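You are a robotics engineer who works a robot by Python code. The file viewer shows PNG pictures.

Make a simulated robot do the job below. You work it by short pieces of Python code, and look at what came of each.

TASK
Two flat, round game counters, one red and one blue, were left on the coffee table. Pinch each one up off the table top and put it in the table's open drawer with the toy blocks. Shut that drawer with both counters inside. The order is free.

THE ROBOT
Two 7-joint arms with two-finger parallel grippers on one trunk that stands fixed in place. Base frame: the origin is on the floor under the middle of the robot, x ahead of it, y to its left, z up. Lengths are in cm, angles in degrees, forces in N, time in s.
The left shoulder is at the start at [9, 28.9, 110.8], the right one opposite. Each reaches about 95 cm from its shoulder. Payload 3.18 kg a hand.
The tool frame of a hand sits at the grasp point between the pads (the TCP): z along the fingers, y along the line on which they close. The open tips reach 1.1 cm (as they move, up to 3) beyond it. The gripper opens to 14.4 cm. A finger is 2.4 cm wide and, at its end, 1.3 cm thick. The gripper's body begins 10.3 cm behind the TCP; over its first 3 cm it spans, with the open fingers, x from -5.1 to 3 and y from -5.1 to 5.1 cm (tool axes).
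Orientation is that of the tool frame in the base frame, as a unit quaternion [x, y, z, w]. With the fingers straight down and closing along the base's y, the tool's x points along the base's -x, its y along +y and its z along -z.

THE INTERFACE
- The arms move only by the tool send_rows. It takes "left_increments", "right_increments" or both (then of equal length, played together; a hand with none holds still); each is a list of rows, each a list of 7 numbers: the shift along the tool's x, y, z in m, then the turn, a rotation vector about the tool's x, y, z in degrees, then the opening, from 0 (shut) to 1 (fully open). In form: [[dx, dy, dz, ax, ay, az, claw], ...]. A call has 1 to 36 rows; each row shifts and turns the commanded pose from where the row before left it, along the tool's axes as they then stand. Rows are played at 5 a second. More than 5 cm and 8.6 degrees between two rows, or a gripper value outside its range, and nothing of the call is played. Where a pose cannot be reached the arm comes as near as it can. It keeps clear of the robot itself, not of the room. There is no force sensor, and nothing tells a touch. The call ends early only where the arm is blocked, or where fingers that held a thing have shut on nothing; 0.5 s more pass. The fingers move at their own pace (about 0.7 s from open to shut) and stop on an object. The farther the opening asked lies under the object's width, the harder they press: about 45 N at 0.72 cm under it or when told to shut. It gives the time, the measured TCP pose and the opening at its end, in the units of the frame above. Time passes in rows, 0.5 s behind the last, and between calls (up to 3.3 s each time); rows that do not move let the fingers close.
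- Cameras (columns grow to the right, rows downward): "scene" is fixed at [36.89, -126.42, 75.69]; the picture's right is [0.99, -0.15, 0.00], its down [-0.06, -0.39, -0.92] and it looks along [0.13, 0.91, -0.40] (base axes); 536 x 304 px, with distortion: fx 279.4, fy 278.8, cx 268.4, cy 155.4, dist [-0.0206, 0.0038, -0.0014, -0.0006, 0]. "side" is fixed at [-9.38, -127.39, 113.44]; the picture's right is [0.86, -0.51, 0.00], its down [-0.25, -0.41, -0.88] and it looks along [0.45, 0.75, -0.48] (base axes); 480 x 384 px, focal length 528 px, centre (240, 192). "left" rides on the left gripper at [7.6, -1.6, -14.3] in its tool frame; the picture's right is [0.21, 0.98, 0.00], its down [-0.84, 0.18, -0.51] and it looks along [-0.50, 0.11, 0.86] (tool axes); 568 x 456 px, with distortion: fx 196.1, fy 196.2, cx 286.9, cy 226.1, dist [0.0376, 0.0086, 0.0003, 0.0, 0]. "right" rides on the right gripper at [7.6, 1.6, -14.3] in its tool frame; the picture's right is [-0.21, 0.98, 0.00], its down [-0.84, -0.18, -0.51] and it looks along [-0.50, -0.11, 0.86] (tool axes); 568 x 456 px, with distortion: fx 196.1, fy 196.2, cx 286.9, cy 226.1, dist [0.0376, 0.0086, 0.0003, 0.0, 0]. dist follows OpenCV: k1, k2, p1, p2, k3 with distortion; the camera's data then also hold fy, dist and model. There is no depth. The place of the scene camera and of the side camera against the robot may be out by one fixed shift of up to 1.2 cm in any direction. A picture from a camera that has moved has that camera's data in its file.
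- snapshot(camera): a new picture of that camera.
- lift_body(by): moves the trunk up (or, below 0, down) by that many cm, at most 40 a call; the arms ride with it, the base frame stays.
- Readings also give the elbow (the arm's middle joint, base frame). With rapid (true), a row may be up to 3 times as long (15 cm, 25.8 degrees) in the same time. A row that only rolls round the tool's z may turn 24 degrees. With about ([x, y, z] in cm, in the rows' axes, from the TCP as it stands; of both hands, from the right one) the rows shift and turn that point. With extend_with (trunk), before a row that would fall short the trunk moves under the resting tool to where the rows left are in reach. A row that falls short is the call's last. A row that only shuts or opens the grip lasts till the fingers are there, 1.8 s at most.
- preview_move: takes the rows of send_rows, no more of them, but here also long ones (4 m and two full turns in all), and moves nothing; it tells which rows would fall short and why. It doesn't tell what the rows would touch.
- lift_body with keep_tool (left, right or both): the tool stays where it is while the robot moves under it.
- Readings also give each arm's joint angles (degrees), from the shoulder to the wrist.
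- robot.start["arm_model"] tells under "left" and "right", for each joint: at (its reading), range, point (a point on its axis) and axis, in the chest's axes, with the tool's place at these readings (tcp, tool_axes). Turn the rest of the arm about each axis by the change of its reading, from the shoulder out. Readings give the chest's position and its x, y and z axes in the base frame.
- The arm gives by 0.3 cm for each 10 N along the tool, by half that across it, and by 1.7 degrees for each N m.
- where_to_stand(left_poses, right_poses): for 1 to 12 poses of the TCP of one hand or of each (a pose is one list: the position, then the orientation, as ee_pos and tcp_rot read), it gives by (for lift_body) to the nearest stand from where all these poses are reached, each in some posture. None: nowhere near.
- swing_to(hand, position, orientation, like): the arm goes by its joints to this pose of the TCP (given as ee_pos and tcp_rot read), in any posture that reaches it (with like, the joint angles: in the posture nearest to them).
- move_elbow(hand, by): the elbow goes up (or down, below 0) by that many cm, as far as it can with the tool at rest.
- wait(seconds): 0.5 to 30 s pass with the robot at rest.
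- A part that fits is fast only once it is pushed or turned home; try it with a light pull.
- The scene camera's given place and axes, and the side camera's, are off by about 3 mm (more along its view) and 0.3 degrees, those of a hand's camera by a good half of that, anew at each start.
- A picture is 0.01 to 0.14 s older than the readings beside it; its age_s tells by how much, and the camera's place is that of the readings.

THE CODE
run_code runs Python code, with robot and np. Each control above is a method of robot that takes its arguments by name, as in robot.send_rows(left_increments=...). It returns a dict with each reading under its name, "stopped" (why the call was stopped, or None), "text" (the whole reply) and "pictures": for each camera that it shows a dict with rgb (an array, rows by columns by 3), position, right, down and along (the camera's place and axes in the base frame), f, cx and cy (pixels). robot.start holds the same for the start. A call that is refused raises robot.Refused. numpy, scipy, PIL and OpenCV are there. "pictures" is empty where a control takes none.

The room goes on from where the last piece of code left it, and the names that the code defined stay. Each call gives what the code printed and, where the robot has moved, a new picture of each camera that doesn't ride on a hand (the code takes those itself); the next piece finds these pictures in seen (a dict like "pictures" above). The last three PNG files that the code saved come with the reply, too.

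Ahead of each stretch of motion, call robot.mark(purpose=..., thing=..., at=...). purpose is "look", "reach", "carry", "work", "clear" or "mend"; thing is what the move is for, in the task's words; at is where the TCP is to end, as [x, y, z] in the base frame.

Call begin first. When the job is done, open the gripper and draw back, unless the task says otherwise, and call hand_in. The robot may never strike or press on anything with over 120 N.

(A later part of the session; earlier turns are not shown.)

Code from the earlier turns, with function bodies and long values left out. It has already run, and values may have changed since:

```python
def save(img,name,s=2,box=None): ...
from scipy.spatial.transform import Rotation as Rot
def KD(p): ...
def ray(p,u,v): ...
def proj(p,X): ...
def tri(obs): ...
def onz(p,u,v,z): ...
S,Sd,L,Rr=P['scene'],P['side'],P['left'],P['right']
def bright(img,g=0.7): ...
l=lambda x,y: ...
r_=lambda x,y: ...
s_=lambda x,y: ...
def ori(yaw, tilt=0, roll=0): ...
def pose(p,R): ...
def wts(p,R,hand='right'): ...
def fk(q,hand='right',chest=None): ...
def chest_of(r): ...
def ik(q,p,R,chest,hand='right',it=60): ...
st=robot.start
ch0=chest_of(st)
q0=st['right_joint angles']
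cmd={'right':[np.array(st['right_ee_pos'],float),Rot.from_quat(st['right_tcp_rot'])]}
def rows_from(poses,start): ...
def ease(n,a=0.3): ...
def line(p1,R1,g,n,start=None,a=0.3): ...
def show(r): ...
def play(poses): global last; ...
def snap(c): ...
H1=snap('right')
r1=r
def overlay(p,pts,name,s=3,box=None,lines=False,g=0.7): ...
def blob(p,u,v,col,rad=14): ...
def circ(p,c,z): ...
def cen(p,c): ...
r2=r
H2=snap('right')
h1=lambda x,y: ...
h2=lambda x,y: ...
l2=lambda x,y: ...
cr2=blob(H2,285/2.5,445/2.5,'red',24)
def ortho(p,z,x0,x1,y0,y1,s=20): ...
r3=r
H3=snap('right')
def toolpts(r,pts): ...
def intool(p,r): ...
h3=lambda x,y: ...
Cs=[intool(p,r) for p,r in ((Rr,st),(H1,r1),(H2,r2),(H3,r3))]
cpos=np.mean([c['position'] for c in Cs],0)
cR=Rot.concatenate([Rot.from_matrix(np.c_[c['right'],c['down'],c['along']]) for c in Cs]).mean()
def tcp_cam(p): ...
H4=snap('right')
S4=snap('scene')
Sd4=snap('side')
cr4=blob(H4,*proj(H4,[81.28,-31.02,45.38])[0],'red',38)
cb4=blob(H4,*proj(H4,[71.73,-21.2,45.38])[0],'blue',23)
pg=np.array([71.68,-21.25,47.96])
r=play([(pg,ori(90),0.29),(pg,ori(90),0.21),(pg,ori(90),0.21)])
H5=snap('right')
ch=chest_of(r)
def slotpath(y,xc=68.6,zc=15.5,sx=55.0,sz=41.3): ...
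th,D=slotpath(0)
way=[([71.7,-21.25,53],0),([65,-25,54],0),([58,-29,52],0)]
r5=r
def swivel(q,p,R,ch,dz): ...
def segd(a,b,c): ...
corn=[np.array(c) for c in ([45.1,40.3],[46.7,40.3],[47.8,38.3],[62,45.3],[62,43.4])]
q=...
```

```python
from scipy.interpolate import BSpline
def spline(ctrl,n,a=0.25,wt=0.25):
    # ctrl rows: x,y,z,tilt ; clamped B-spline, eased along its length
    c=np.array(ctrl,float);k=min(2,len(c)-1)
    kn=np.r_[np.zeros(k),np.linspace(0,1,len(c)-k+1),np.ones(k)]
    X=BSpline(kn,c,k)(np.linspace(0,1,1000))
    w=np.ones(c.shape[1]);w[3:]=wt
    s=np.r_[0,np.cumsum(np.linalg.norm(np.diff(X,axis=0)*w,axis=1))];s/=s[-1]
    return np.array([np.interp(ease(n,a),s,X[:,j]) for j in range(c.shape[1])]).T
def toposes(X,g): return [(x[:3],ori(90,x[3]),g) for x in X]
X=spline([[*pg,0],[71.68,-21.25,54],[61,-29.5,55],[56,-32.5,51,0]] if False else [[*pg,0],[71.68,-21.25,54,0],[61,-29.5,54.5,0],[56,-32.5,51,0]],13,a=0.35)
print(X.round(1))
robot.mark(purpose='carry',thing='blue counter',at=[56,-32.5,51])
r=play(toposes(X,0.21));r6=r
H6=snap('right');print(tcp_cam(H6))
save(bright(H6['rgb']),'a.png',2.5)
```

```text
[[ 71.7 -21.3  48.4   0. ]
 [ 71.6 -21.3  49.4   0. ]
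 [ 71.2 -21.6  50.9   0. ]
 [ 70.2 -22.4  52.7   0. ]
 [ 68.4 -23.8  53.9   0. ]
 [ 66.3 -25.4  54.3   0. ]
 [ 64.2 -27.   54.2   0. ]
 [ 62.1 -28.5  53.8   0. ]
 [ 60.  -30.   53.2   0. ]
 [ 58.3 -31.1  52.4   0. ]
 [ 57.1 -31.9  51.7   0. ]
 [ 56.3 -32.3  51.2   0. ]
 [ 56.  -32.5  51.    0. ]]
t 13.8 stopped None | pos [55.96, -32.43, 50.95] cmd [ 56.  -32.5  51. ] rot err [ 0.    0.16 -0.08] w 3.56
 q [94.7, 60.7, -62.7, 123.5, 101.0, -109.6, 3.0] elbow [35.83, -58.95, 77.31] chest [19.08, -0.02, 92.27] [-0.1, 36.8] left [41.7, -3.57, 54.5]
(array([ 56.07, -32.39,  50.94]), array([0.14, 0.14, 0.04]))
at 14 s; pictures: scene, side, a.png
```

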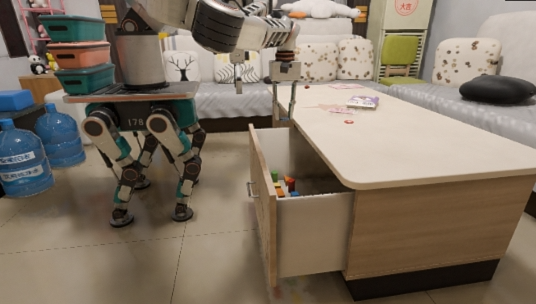

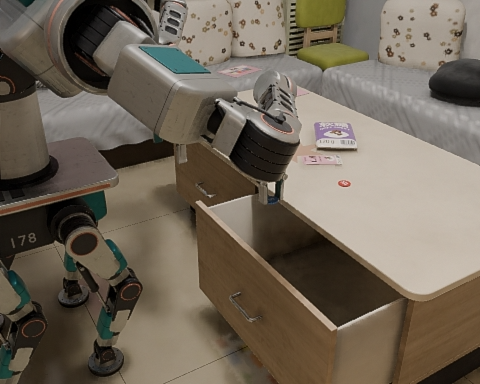

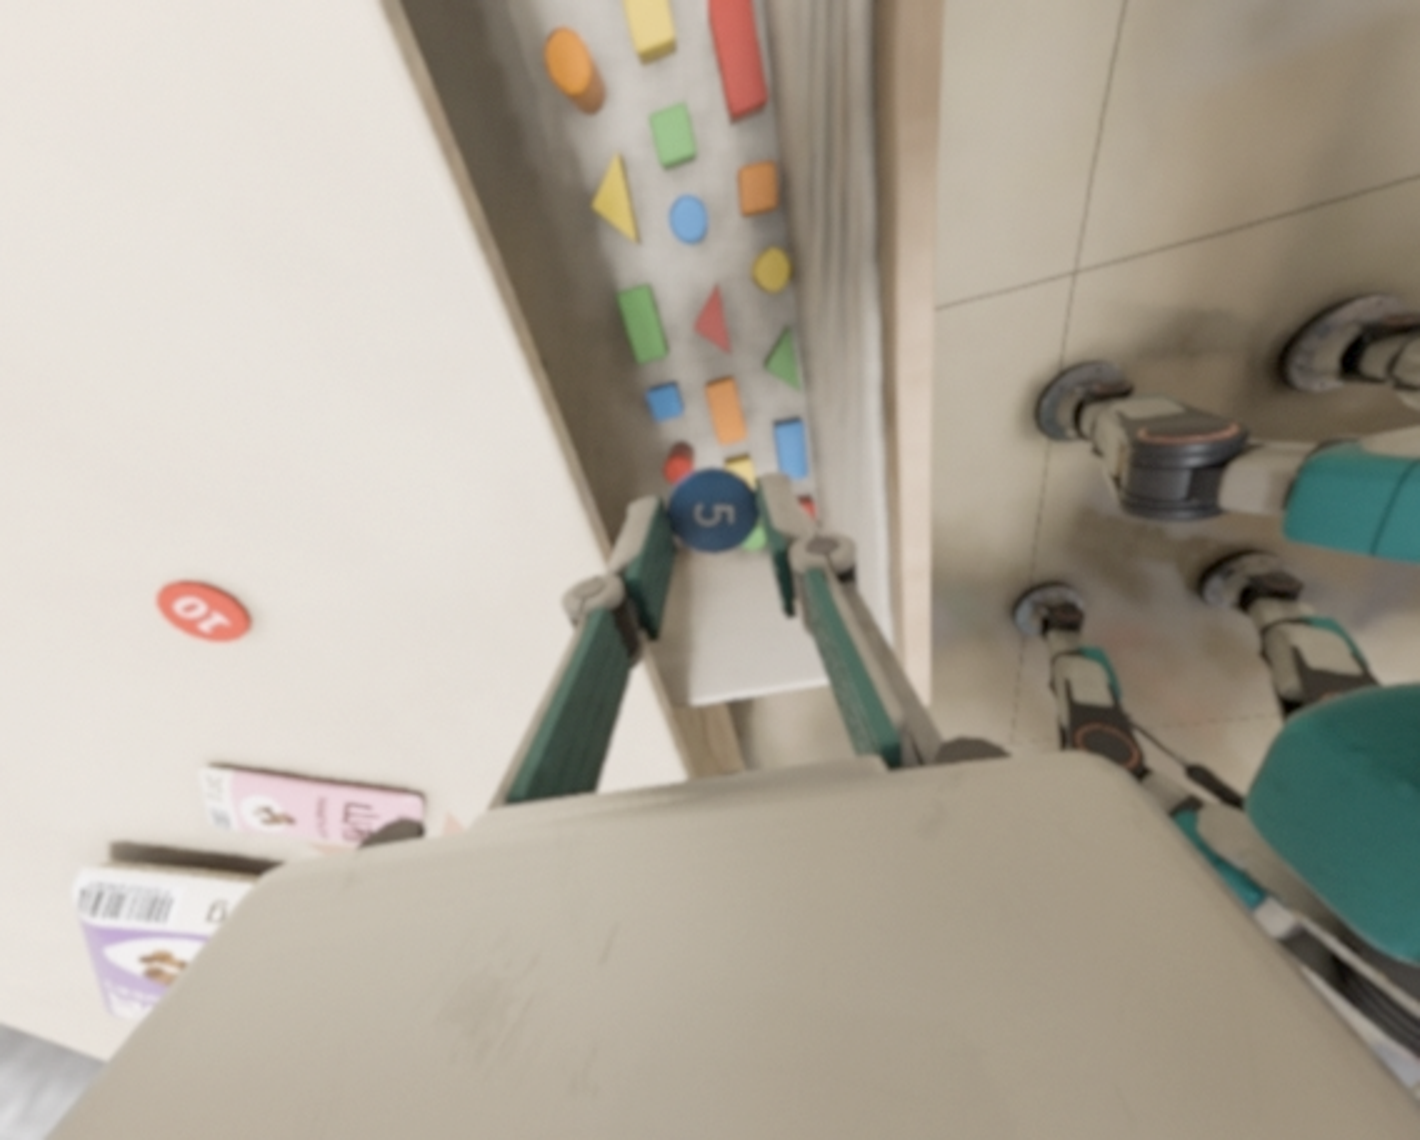

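```python
h6=lambda x,y:(H6,x/2.5,y/2.5)
print('edge',onz(*h6(385,0),45.2),onz(*h6(688,775),45.2),onz(*h6(402,0),43.4),onz(*h6(697,775),43.4),'panel',onz(*h6(897,300),40.3),onz(*h6(935,300),40.3),onz(*h6(868,400),38.2))
print('floor: orange cyl base',tri([h6(586,88),l(698,452)]),'yel tri',tri([h6(592,205),l(791,505),l2(292,472)]))
def outline(w):
    h=w/2;half=[(h,3),(h+1.35,3),(h+1.6,0),(h+2.3,-3.2),(4.8,-10.3),(5.1,-10.3),(5.1,-17.2),(3.4,-17.3),(3.6,-21),(5.5,-24),(5.5,-27),(4.5,-29)]
    pts=[]
    for sg in (1,-1):
        for a,b in zip(half[:-1],half[1:]):
            for s in np.linspace(0,1,10): pts.append([0,sg*(a[0]+(b[0]-a[0])*s),a[1]+(b[1]-a[1])*s])
    return np.array(pts)
OB={'panel':(45.1,46.75,10,40.3),'wall':(46.7,47.85,10,38.4),'top':(62,120,43.3,45.2),'rail':(64.8,120,40,44),'blocks':(48,63.3,10,16.2),'floor':(48,100,10,13.2)}
def clear(x,w=4.6):
    Pw=np.array(x[:3])+ori(90,x[3]).apply(outline(w));o={}
    for k,(a,b,c,d) in OB.items():
        o[k]=round(float(np.hypot(np.maximum(0,np.maximum(a-Pw[:,0],Pw[:,0]-b)),np.maximum(0,np.maximum(c-Pw[:,2],Pw[:,2]-d))).min()),1)
    return o
def onaxis(d,t,y,sx=55.0,sz=41.3):
    u=np.array([np.sin(np.radians(t)),0,-np.cos(np.radians(t))]);return [*(np.array([sx,y,sz])+u*(d-3)),t]
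y=-32.5
ctrl=[[56,y,51,0],[54.4,y,47,3],onaxis(5,13,y),onaxis(13,22,y),onaxis(21,28,y),onaxis(29.2,28,y)]
X=spline(ctrl,18)
for x in X: print(x.round(1),clear(x))
robot.mark(purpose='carry',thing='blue counter',at=[float(a) for a in X[-1][:3]])
r=robot.move_elbow(hand='right',by=15);last=r;show(r)
```

```text
edge [ 61.97 -47.58  45.2 ] [ 61.91 -13.84  45.2 ] [ 62.17 -48.18  43.4 ] [ 61.98 -11.36  43.4 ] panel [ 46.91 -37.23  40.3 ] [ 45.29 -36.86  40.3 ] [ 47.83 -32.64  38.2 ]
floor: orange cyl base (array([ 61.51, -53.27,  13.64]), [0.22, 0.22]) yel tri (array([ 63.07, -46.47,  15.69]), [0.27, 0.08, 0.24])
[ 55.8 -32.5  50.6   0.3] {'panel': 9.1, 'wall': 10.2, 'top': 3.5, 'rail': 6.4, 'blocks': 31.4, 'floor': 34.4}
[ 55.5 -32.5  49.7   1.1] {'panel': 8.1, 'wall': 9.2, 'top': 3.2, 'rail': 6.2, 'blocks': 30.4, 'floor': 33.4}
[ 55.1 -32.5  48.1   2.4] {'panel': 6.7, 'wall': 7.6, 'top': 3.1, 'rail': 6.0, 'blocks': 28.8, 'floor': 31.8}
[ 54.8 -32.5  46.    4.6] {'panel': 5.3, 'wall': 5.6, 'top': 3.3, 'rail': 6.1, 'blocks': 26.5, 'floor': 29.5}
[ 54.9 -32.5  43.5   7.6] {'panel': 4.7, 'wall': 4.2, 'top': 3.1, 'rail': 5.9, 'blocks': 23.9, 'floor': 26.9}
[ 55.3 -32.5  41.   10.8] {'panel': 4.3, 'wall': 4.0, 'top': 2.8, 'rail': 5.4, 'blocks': 21.2, 'floor': 24.2}
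[ 56.  -32.5  38.6  13.9] {'panel': 3.9, 'wall': 3.6, 'top': 2.4, 'rail': 5.0, 'blocks': 18.6, 'floor': 21.6}
[ 56.9 -32.5  36.2  16.9] {'panel': 3.8, 'wall': 3.4, 'top': 2.3, 'rail': 4.4, 'blocks': 16.1, 'floor': 19.1}
[ 58.  -32.5  33.9  19.7] {'panel': 3.3, 'wall': 3.3, 'top': 2.3, 'rail': 3.9, 'blocks': 13.6, 'floor': 16.6}
[ 59.2 -32.5  31.6  22.2] {'panel': 3.2, 'wall': 2.9, 'top': 2.0, 'rail': 3.7, 'blocks': 11.3, 'floor': 14.3}
[ 60.6 -32.5  29.4  24.3] {'panel': 3.0, 'wall': 2.8, 'top': 1.9, 'rail': 3.4, 'blocks': 9.0, 'floor': 12.0}
[ 62.1 -32.5  27.3  26.1] {'panel': 3.2, 'wall': 2.8, 'top': 1.9, 'rail': 2.9, 'blocks': 6.8, 'floor': 9.8}
[ 63.5 -32.5  25.   27.1] {'panel': 3.6, 'wall': 3.3, 'top': 1.9, 'rail': 2.9, 'blocks': 4.5, 'floor': 7.5}
[ 64.8 -32.5  22.8  27.6] {'panel': 2.3, 'wall': 3.1, 'top': 3.0, 'rail': 2.9, 'blocks': 2.2, 'floor': 5.2}
[ 65.9 -32.5  20.8  27.9] {'panel': 2.3, 'wall': 2.2, 'top': 2.5, 'rail': 2.9, 'blocks': 0.8, 'floor': 3.3}
[ 66.6 -32.5  19.4  28. ] {'panel': 2.4, 'wall': 2.2, 'top': 1.8, 'rail': 3.5, 'blocks': 0.7, 'floor': 1.9}
[ 67.1 -32.5  18.5  28. ] {'panel': 2.8, 'wall': 2.2, 'top': 1.6, 'rail': 4.1, 'blocks': 0.6, 'floor': 1.0}
[ 67.3 -32.5  18.2  28. ] {'panel': 3.0, 'wall': 2.2, 'top': 1.6, 'rail': 3.9, 'blocks': 0.5, 'floor': 0.6}
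t 16.1 stopped None | pos [55.96, -32.43, 50.92] cmd [ 56.  -32.5  51. ] rot err [ 0.    0.16 -0.08] w 3.56
 q [147.5, 58.5, -125.8, 123.4, 97.5, -74.8, -2.2] elbow [41.25, -58.57, 91.68] chest [19.07, -0.02, 92.31] [-0.1, 36.8] left [41.7, -3.58, 54.49]
at 16 s; pictures: scene, side
```

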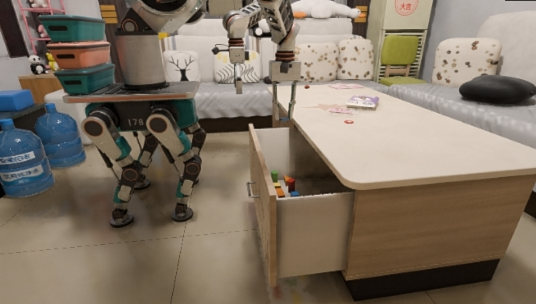

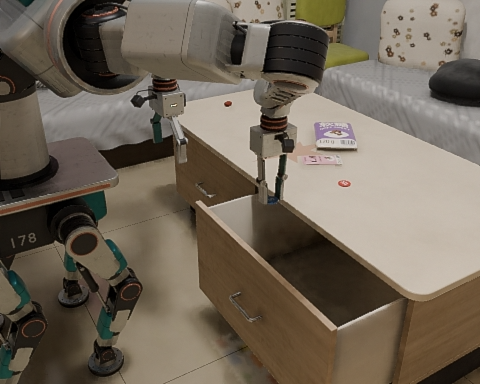

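```python
TH=29.5
ax_=lambda d,t,y:onaxis(d,t,y,sx=54.8)
ctrl=[[56,y,51,0],[54.3,y,47,3],ax_(5,14,y),ax_(12,23,y),ax_(19,TH,y),ax_(24,TH,y)]
X=spline(ctrl,15)
print({k:min(clear(x)[k] for x in X) for k in OB},clear(ax_(29.4,TH,y)),ax_(29.4,TH,y))
print(robot.preview_move(right_increments=rows_from(toposes(list(X)+[np.array(ax_(29.4,TH,y))],0.21),cmd['right']))['text'])
robot.mark(purpose='carry',thing='blue counter',at=[float(a) for a in ax_(29.4,TH,y)[:3]])
r=play(toposes(X,0.21));r7=r
H7=snap('right');S7=snap('scene');L7=snap('left');Sd7=snap('side');print(tcp_cam(H7))
tt,T,pts,ax=fk(r['right_joint angles'],'right',chest_of(r));print(tt,pts[5],ax[4],ax[5])
save(bright(H7['rgb']),'a.png',2)
save(bright(S7['rgb']),'b.png',6,(220,60,370,220))
save(bright(L7['rgb']),'c.png',3,(0,60,330,380))
```

```text
{'panel': 2.0, 'wall': 2.6, 'top': 2.1, 'rail': 3.0, 'blocks': 2.4, 'floor': 5.4} {'panel': 2.9, 'wall': 2.0, 'top': 1.8, 'rail': 4.0, 'blocks': 1.0, 'floor': 0.7} [np.float64(67.79998198673152), np.float64(-32.5), np.float64(18.322609627186647), 29.5]
every row is in reach
t 19.5 stopped None | pos [65.25, -32.45, 23.01] cmd [ 65.14 -32.5   23.02] rot err [-0.16  0.01 -0.04] w 3.56
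 q [103.0, 40.4, -118.1, 84.0, 18.4, -45.2, 27.6] elbow [42.96, -50.43, 71.73] chest [19.1, -0.02, 92.24] [-0.1, 36.8] left [41.7, -3.57, 54.5]
(array([ 65.1 , -32.45,  22.89]), array([-0.29,  0.02,  0.04]))
[ 65.03783011 -32.5197227   22.97135515] [ 52.7159644  -32.42146874  44.83438064] [ 0.2340363   0.60049117 -0.76458959] [ 0.91464085  0.39968292 -0.0602739 ]
at 20 s; pictures: scene, side, a.png, b.png, c.png
```

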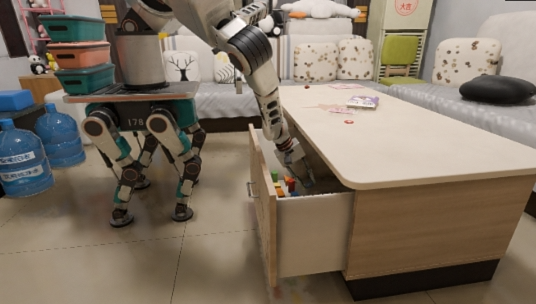

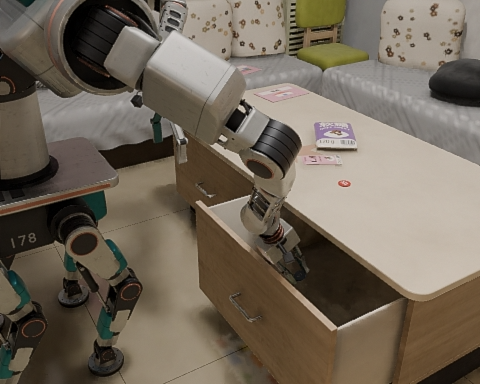

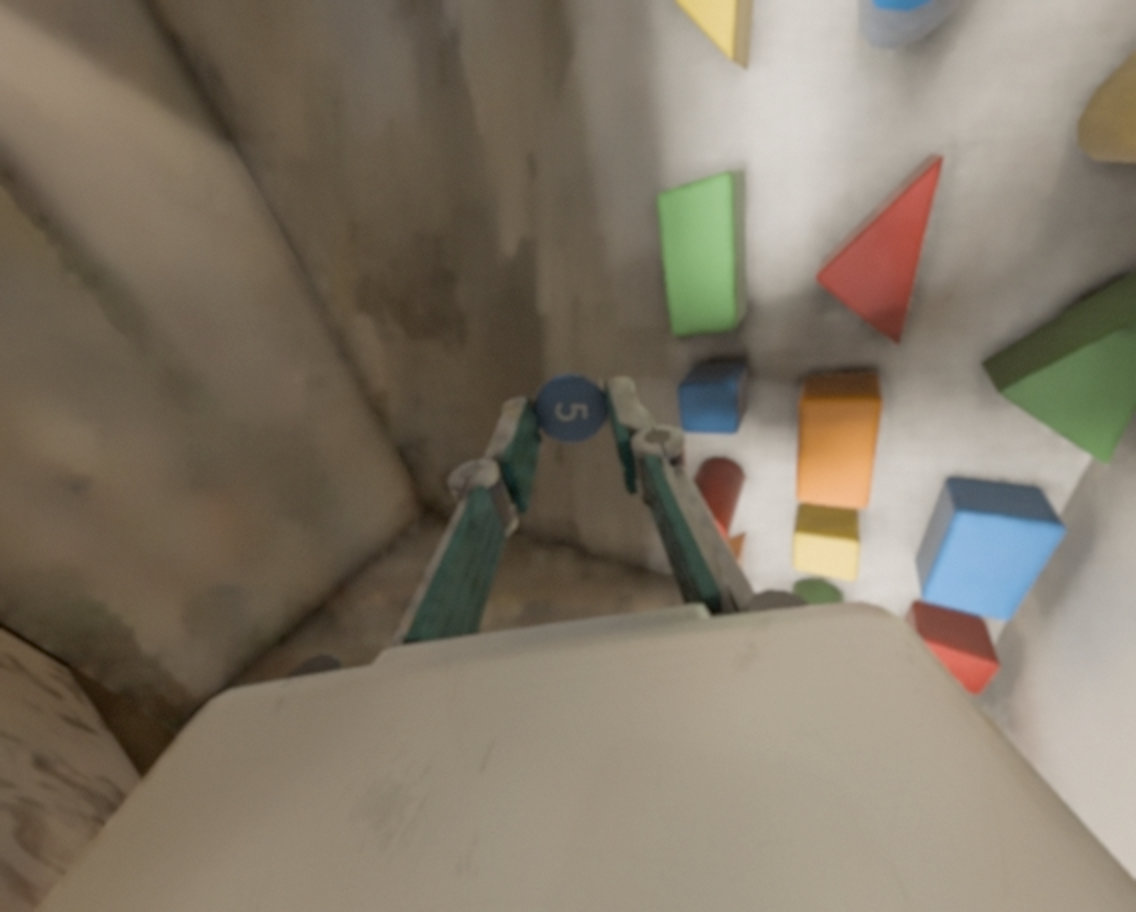

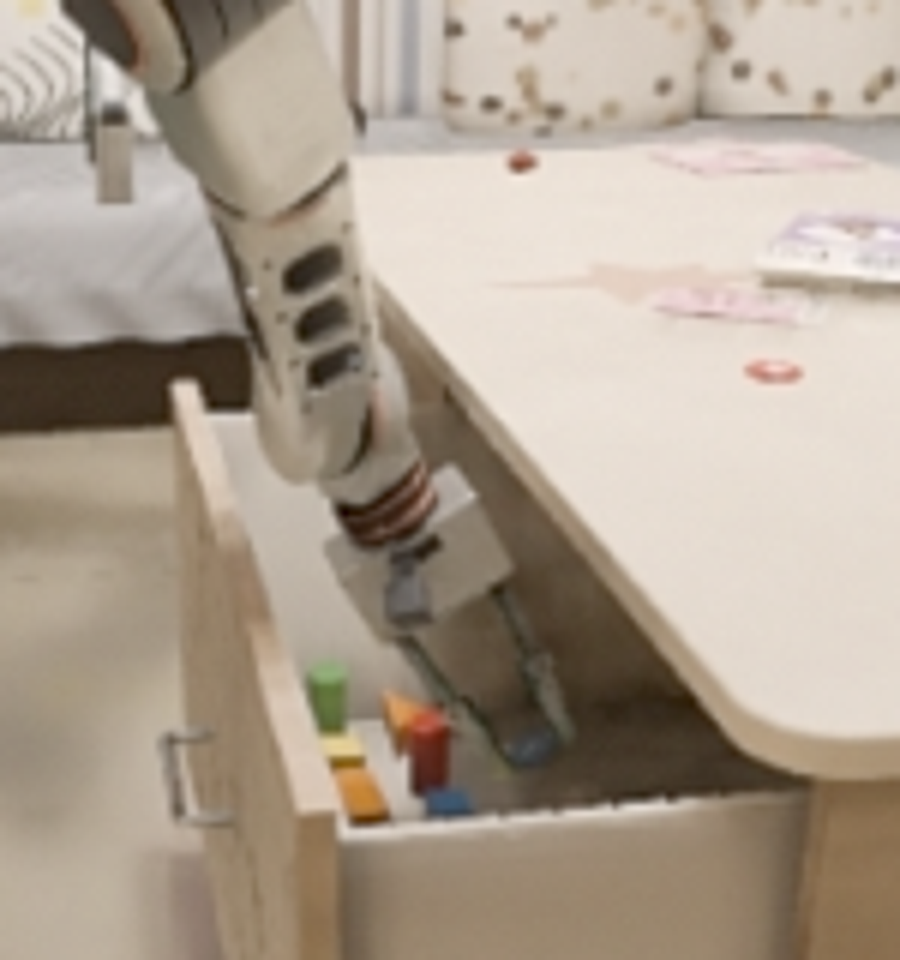

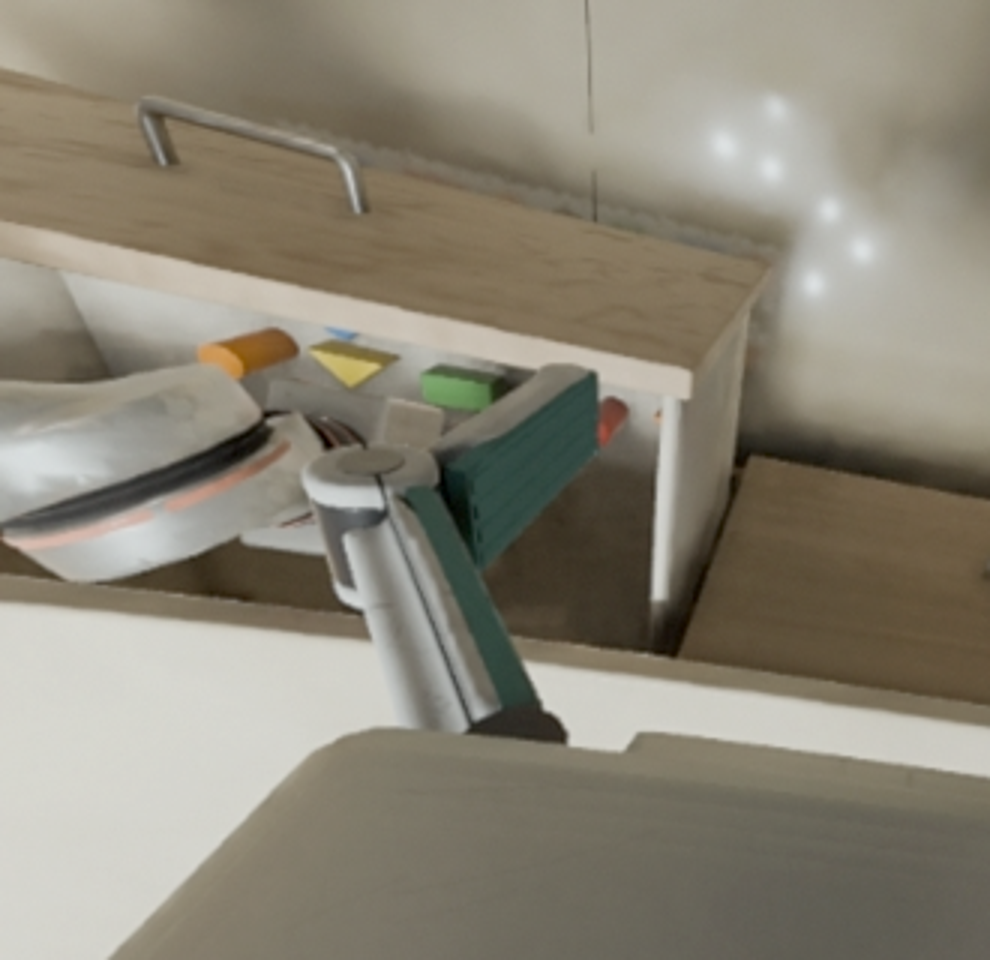

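```python
h7=lambda x,y:(H7,x/2,y/2)
def foot(top,o):
    X=tri(top)[0];zs=np.arange(10,18,0.05);uv=proj(o[0],[[X[0],X[1],z] for z in zs]);d=np.linalg.norm(uv-o[1:],axis=1);return X,round(zs[d.argmin()],2),round(d.min(),1)
print(foot([h7(999,391),h6(766,362),h2(804,277)],h7(983,364)))
print(foot([h7(733,171),h6(649,285)],h7(745,170)))
print(foot([h7(955,511),h6(776,423),h2(811,343)],h7(948,478)))
print(foot([h7(802,394),h6(706,383)],h7(807,374)))
print(tri([h7(658,196),h6(618,292)]),tri([h7(672,335),h6(638,363)]),tri([h7(682,431),h6(654,421)]))
```

```text
(array([ 51.6 , -31.88,  16.43]), np.float64(13.95), np.float64(3.8))
(array([ 60.44, -40.21,  15.29]), np.float64(13.0), np.float64(0.9))
(array([ 51.51, -26.18,  16.06]), np.float64(13.7), np.float64(1.2))
(array([ 57.35, -31.47,  16.19]), np.float64(14.0), np.float64(0.3))
(array([ 63.11, -40.16,  16.12]), [0.1, 0.1]) (array([ 63.07, -34.41,  15.93]), [0.07, 0.07]) (array([ 63.09, -28.93,  15.65]), [0.1, 0.1])
at 20 s; pictures: none, as the robot has not moved
```

```python
end=np.array(ax_(29.3,TH,y))
ps=line(end[:3],ori(90,TH),0.21,6)+[(end[:3],ori(90,TH),0.21),(end[:3],ori(90,TH),0.32)]
r=play(ps);r8=r
H8=snap('right');S8=snap('scene');print(tcp_cam(H8))
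save(bright(H8['rgb']),'a.png',2)
save(bright(S8['rgb']),'b.png',6,(220,60,370,220))
```

```text
t 21.6 stopped None | pos [67.66, -32.35, 18.34] cmd [ 67.75 -32.5   18.41] rot err [-0.16  0.01 -0.04] w 4.65
 q [99.0, 32.9, -117.1, 68.0, 16.3, -35.8, 25.5] elbow [43.3, -46.35, 68.5] chest [19.1, -0.02, 92.24] [-0.1, 36.8] left [41.7, -3.57, 54.49]
(array([ 67.7 , -32.47,  18.27]), array([-0.16,  0.06,  0.03]))
at 22 s; pictures: scene, side, a.png, b.png
```

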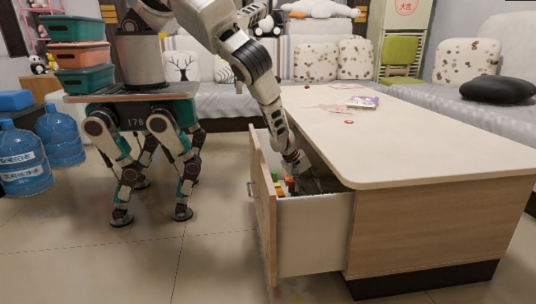

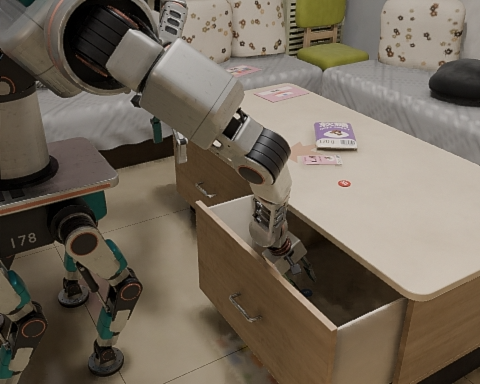

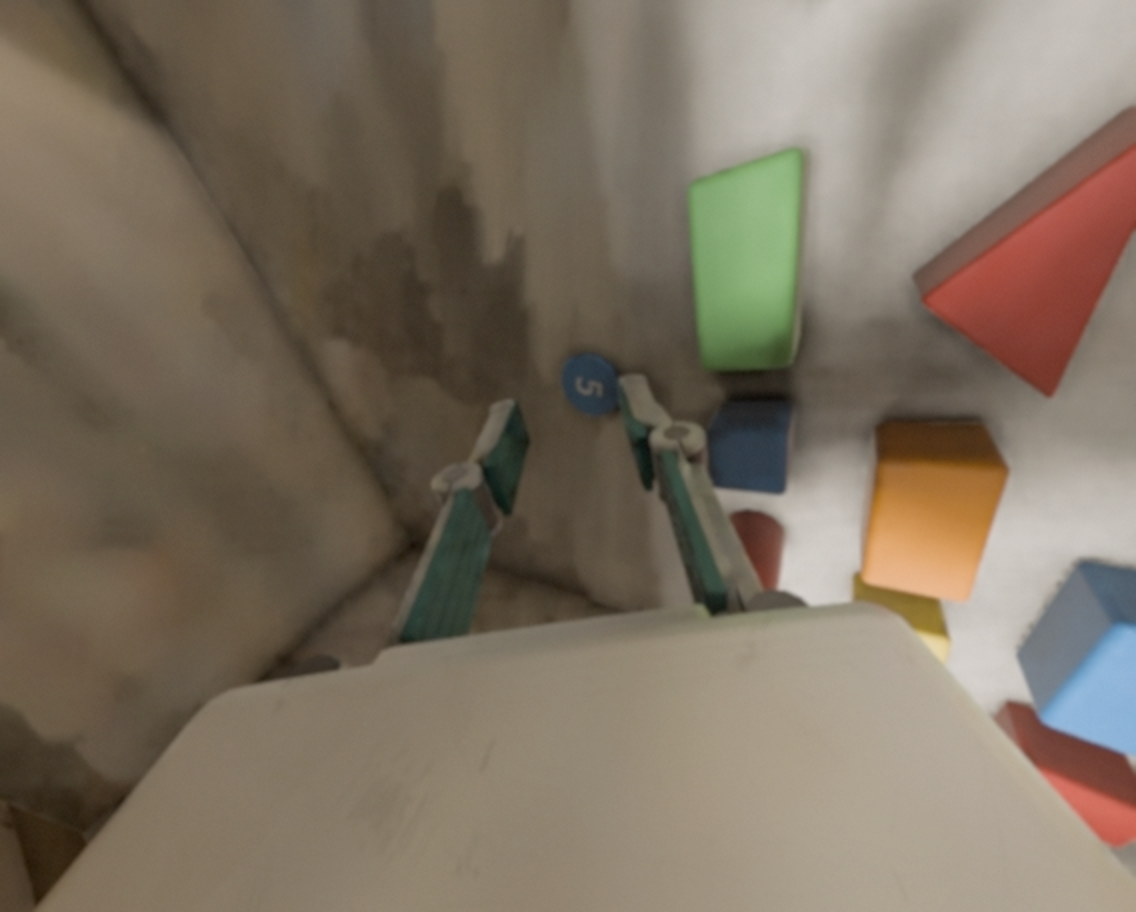

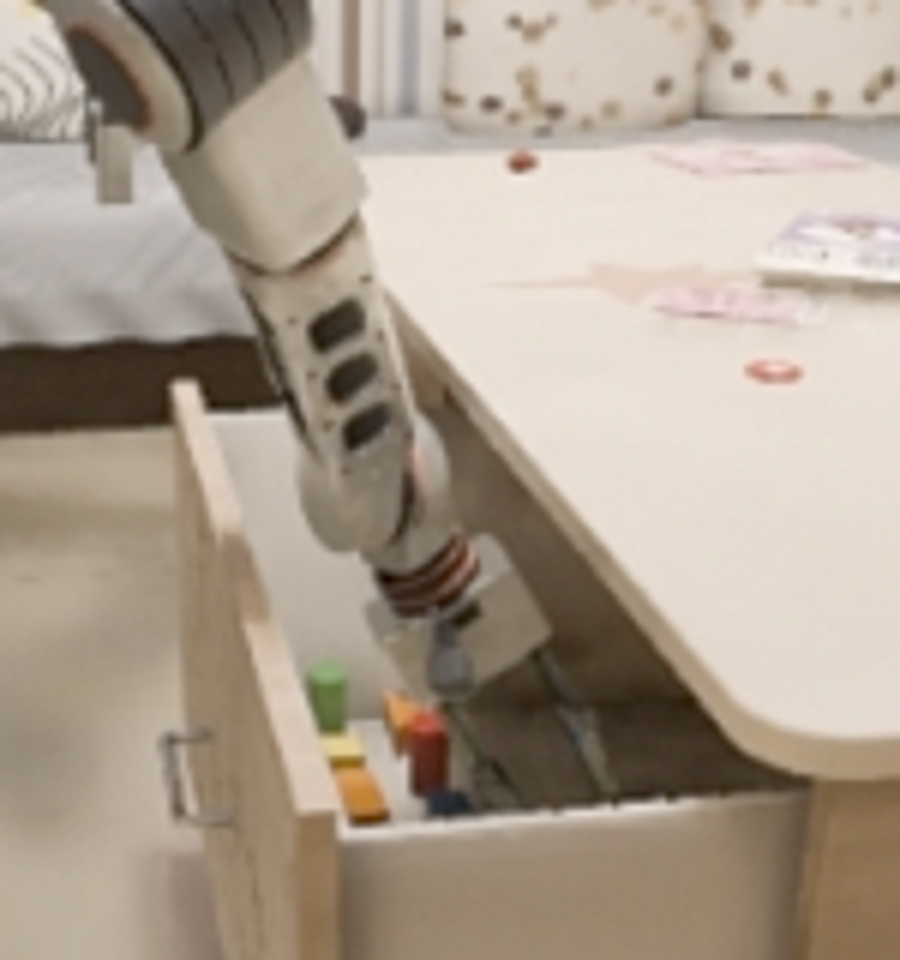

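```python
print(circ(H8,blob(H8,296,192,'blue',20),13.4))
ctrl=[ax_(29.3,TH,y),ax_(24,TH,y),ax_(19,TH,y),ax_(12,23,y),ax_(5,14,y),[54.3,y,47,3],[56,y,51,0]]
X=spline(ctrl,15);print({k:min(clear(x)[k] for x in X) for k in OB})
X2=spline([[56,y,51,0],[60,-32.3,54,0],[77,-31.2,54,0],[81.3,-31.05,50,0]],10);print({k:min(clear(x,5.3)[k] for x in X2) for k in OB})
print(robot.preview_move(right_increments=rows_from(toposes(X,0.32)+toposes(X2,0.36),cmd['right']))['text'])
robot.mark(purpose='clear',thing='blue counter',at=[56,y,51])
r=play(toposes(X,0.32))
assert r['stopped'] is None and np.linalg.norm(np.array(r['right_ee_pos'])-cmd['right'][0])<0.6
robot.mark(purpose='reach',thing='red counter',at=[81.3,-31.05,48])
r=play(toposes(X2,0.36));r9=r
H9=snap('right');print(tcp_cam(H9))
cr9=blob(H9,*proj(H9,[81.28,-31.02,45.38])[0],'red',23);print(circ(H9,cr9,45.4))
save(bright(H9['rgb']),'a.png',2)
```

```text
(array([ 69.31, -32.59]), 3.7)
{'panel': 2.0, 'wall': 2.0, 'top': 1.8, 'rail': 3.0, 'blocks': 1.1, 'floor': 1.3}
{'panel': 10.1, 'wall': 11.2, 'top': 1.8, 'rail': 3.0, 'blocks': 32.3, 'floor': 33.8}
every row is in reach
t 25.2 stopped None | pos [55.99, -32.5, 50.9] cmd [ 56.  -32.5  51. ] rot err [0.08 0.08 0.  ] w 4.65
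 q [145.0, 59.9, -122.2, 123.7, 97.5, -77.2, -2.1] elbow [41.01, -58.94, 90.68] chest [19.1, -0.02, 92.16] [-0.1, 36.8] left [41.7, -3.57, 54.49]
t 27.9 stopped None | pos [81.31, -31.15, 49.94] cmd [ 81.3  -31.05  50.  ] rot err [0.16 0.16 0.  ] w 5.17
 q [135.4, 30.5, -110.3, 62.5, 120.5, -80.8, -35.6] elbow [53.16, -44.59, 87.04] chest [18.98, -0.02, 92.27] [-0.1, 36.8] left [41.71, -3.57, 54.5]
(array([ 81.3 , -31.12,  49.93]), array([0.19, 0.22, 0.05]))
(array([ 81.21, -31.17]), 3.49)
at 28 s; pictures: scene, side, a.png
```

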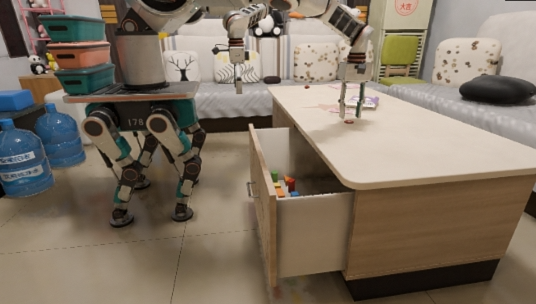

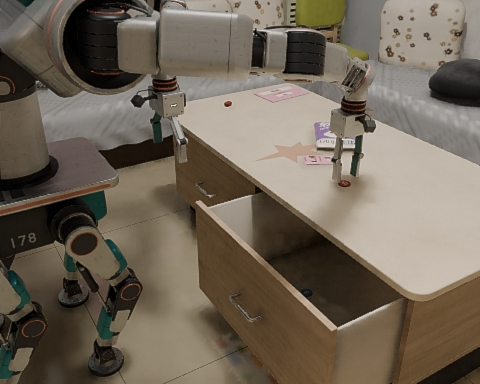

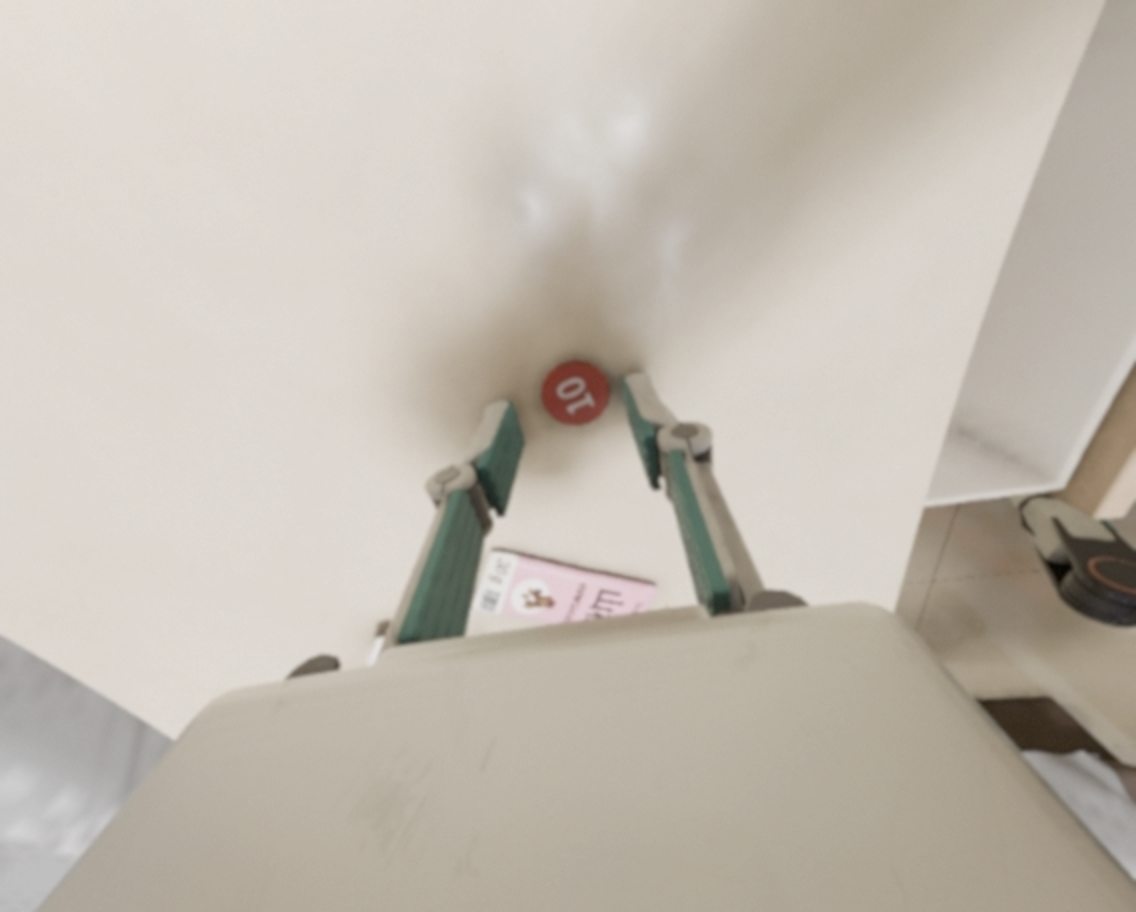

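```python
pg=np.array([81.18,-31.1,47.98])
r=play(line(pg,ori(90),0.36,4)+[(pg,ori(90),0.36),(pg,ori(90),0.29),(pg,ori(90),0.21),(pg,ori(90),0.21)]);r10=r
H10=snap('right');print(tcp_cam(H10))
save(bright(H10['rgb']),'c.png',8,(220,160,360,270))
y=-38.0
ctrl=[[*pg,0],[81.18,-31.1,54.5,0],[62,-37,55,0],[55.2,y,51.5,0],[54.2,y,46.5,3.5],ax_(5,14,y),ax_(12,23,y),ax_(19,TH,y),ax_(24,TH,y),ax_(29.5,TH,y)]
X=spline(ctrl,33,a=0.22);print({k:min(clear(x,3.6)[k] for x in X[6:]) for k in OB},clear(X[-1]))
q=np.array(r['right_joint angles']);ch=chest_of(r)
for i,x in enumerate(X):
    q,e=ik(q,x[:3],ori(90,x[3]),ch);tt,T,pts,ax=fk(q,'right',ch)
    if i%3==2:print(x.round(1),q.round(0),pts[3].round(0),ax[4].round(2),ax[5].round(2))
print(robot.preview_move(right_increments=rows_from(toposes(X,0.21),cmd['right']))['text'])
```

```text
t 30.6 stopped None | pos [81.28, -31.03, 48.18] cmd [ 81.18 -31.1   47.98] rot err [ 0.16 -0.16 -0.08] w 3.56
 q [134.3, 29.7, -111.8, 61.4, 120.0, -78.0, -36.9] elbow [53.25, -44.49, 86.63] chest [18.93, 0.0, 92.3] [-0.1, 36.8] left [41.68, -3.56, 54.5]
(array([ 81.31, -31.04,  48.26]), array([ 0.13, -0.14, -0.1 ]))
{'panel': 2.0, 'wall': 2.0, 'top': 1.8, 'rail': 3.0, 'blocks': 1.4, 'floor': 0.9} {'panel': 2.9, 'wall': 2.0, 'top': 1.8, 'rail': 4.0, 'blocks': 0.9, 'floor': 0.6}
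[ 80.9 -31.2  50.    0. ] [ 136.   31. -112.   64.  121.  -80.  -35.] [ 53. -45.  88.] [ 0.78  0.49 -0.39] [ 0.71 -0.5  -0.5 ]
[ 77.6 -32.2  53.6   0. ] [ 142.   38. -114.   77.  120.  -81.  -29.] [ 51. -49.  91.] [ 0.74  0.57 -0.36] [ 0.76 -0.42 -0.5 ]
[ 70.4 -34.4  54.8   0. ] [ 146.   49. -117.   96.  115.  -81.  -22.] [ 46. -54.  92.] [ 0.65  0.66 -0.37] [ 0.8  -0.32 -0.5 ]
[ 63.  -36.5  54.4   0. ] [ 149.   59. -120.  111.  109.  -80.  -16.] [ 41. -59.  92.] [ 0.58  0.72 -0.38] [ 0.83 -0.24 -0.5 ]
[ 56.1 -37.9  51.5   0.4] [ 146.   68. -123.  122.   99.  -78.  -11.] [ 37. -62.  91.] [ 0.5   0.76 -0.41] [ 0.85 -0.17 -0.49]
[ 54.6 -38.   44.3   6.8] [ 135.   68. -125.  123.   75.  -66.   -6.] [ 36. -62.  88.] [ 0.4   0.76 -0.52] [ 0.92 -0.09 -0.39]
[ 56.3 -38.   37.2  17.1] [ 122.   64. -124.  116.   47.  -55.    7.] [ 37. -60.  84.] [ 0.29  0.73 -0.62] [ 0.97  0.1  -0.23]
[ 60.1 -38.   30.7  25.6] [ 110.   57. -120.  104.   26.  -48.   18.] [ 39. -58.  78.] [ 0.26  0.66 -0.71] [ 0.96  0.27 -0.1 ]
[ 64.3 -38.   24.5  29.5] [ 103.   48. -116.   86.   15.  -40.   23.] [ 40. -54.  74.] [ 0.3   0.55 -0.78] [ 0.94  0.34 -0.04]
[ 66.9 -38.   20.   29.5] [  99.   40. -116.   72.   13.  -32.   23.] [ 42. -50.  71.] [ 0.33  0.44 -0.83] [ 0.94  0.34 -0.04]
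[ 67.8 -38.   18.2  29.5] [  98.   37. -116.   65.   12.  -28.   23.] [ 42. -49.  69.] [ 0.35  0.39 -0.85] [ 0.94  0.34 -0.04]
every row is in reach
at 31 s; pictures: scene, side, c.png
```

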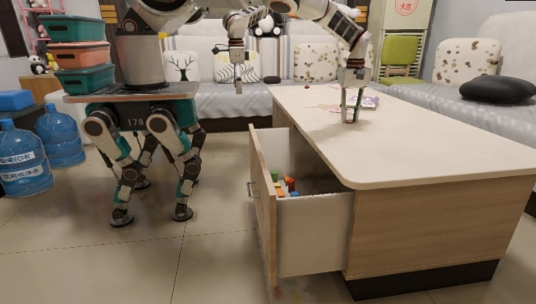

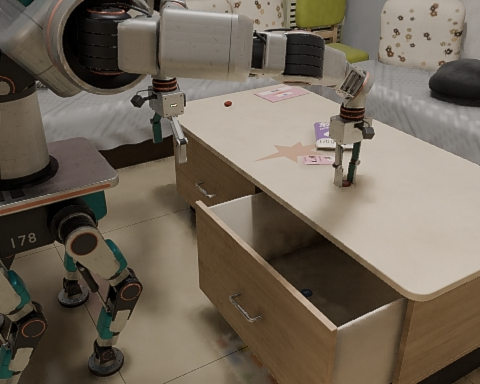

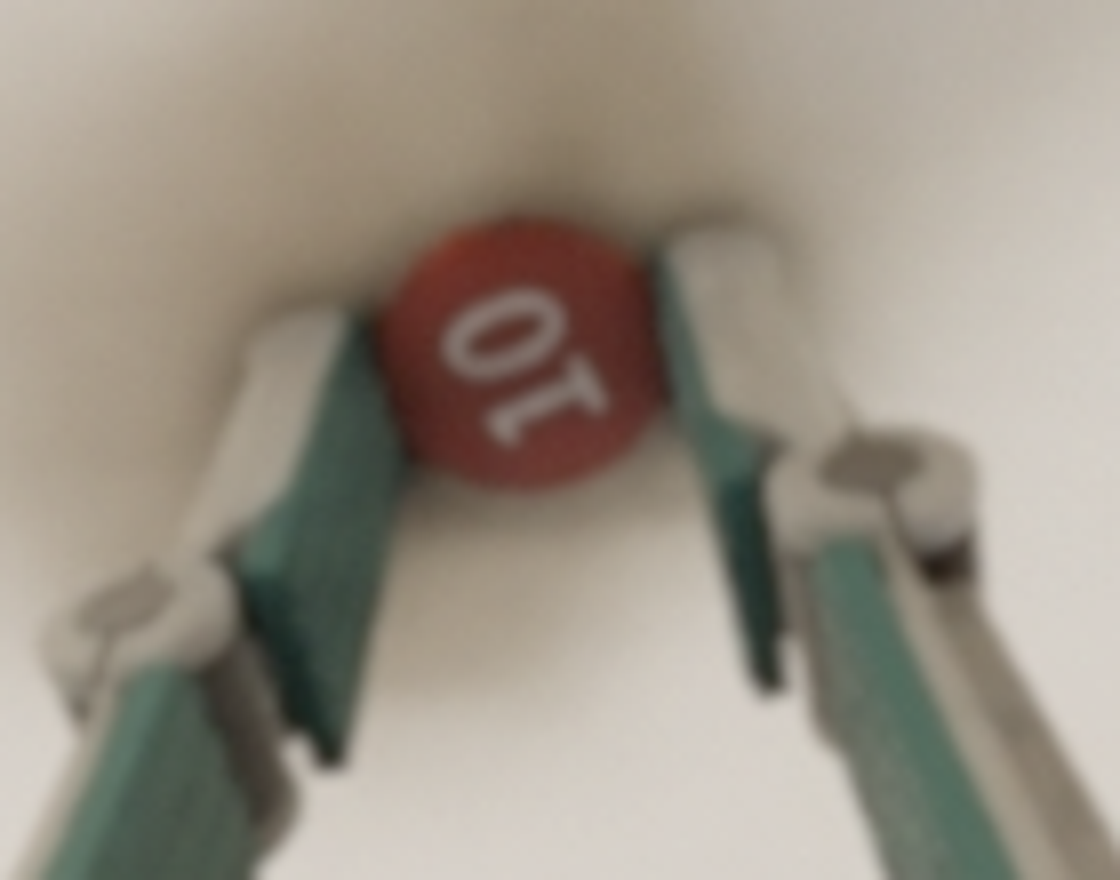

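```python
robot.mark(purpose='carry',thing='red counter',at=[float(a) for a in X[-1][:3]])
ps=toposes(X,0.21)+toposes(X[-1:],0.21)+toposes(X[-1:],0.32)
r=play(ps);r11=r
H11=snap('right');S11=snap('scene');L11=snap('left');print(tcp_cam(H11))
save(bright(H11['rgb']),'a.png',2)
save(bright(S11['rgb']),'b.png',6,(220,60,370,220))
save(bright(L11['rgb']),'c.png',3,(0,60,500,380))
```

```text
t 37.9 stopped None | pos [67.74, -38.15, 18.27] cmd [ 67.85 -38.    18.24] rot err [ 0.1   0.27 -0.06] w 4.64
 q [96.7, 37.7, -113.2, 65.1, 13.6, -28.1, 19.5] elbow [41.37, -49.04, 68.74] chest [18.99, -0.02, 92.24] [-0.1, 36.8] left [41.7, -3.57, 54.5]
(array([ 67.83, -38.09,  18.17]), array([-0.04,  0.35, -0.01]))
at 38 s; pictures: scene, side, a.png, b.png, c.png
```

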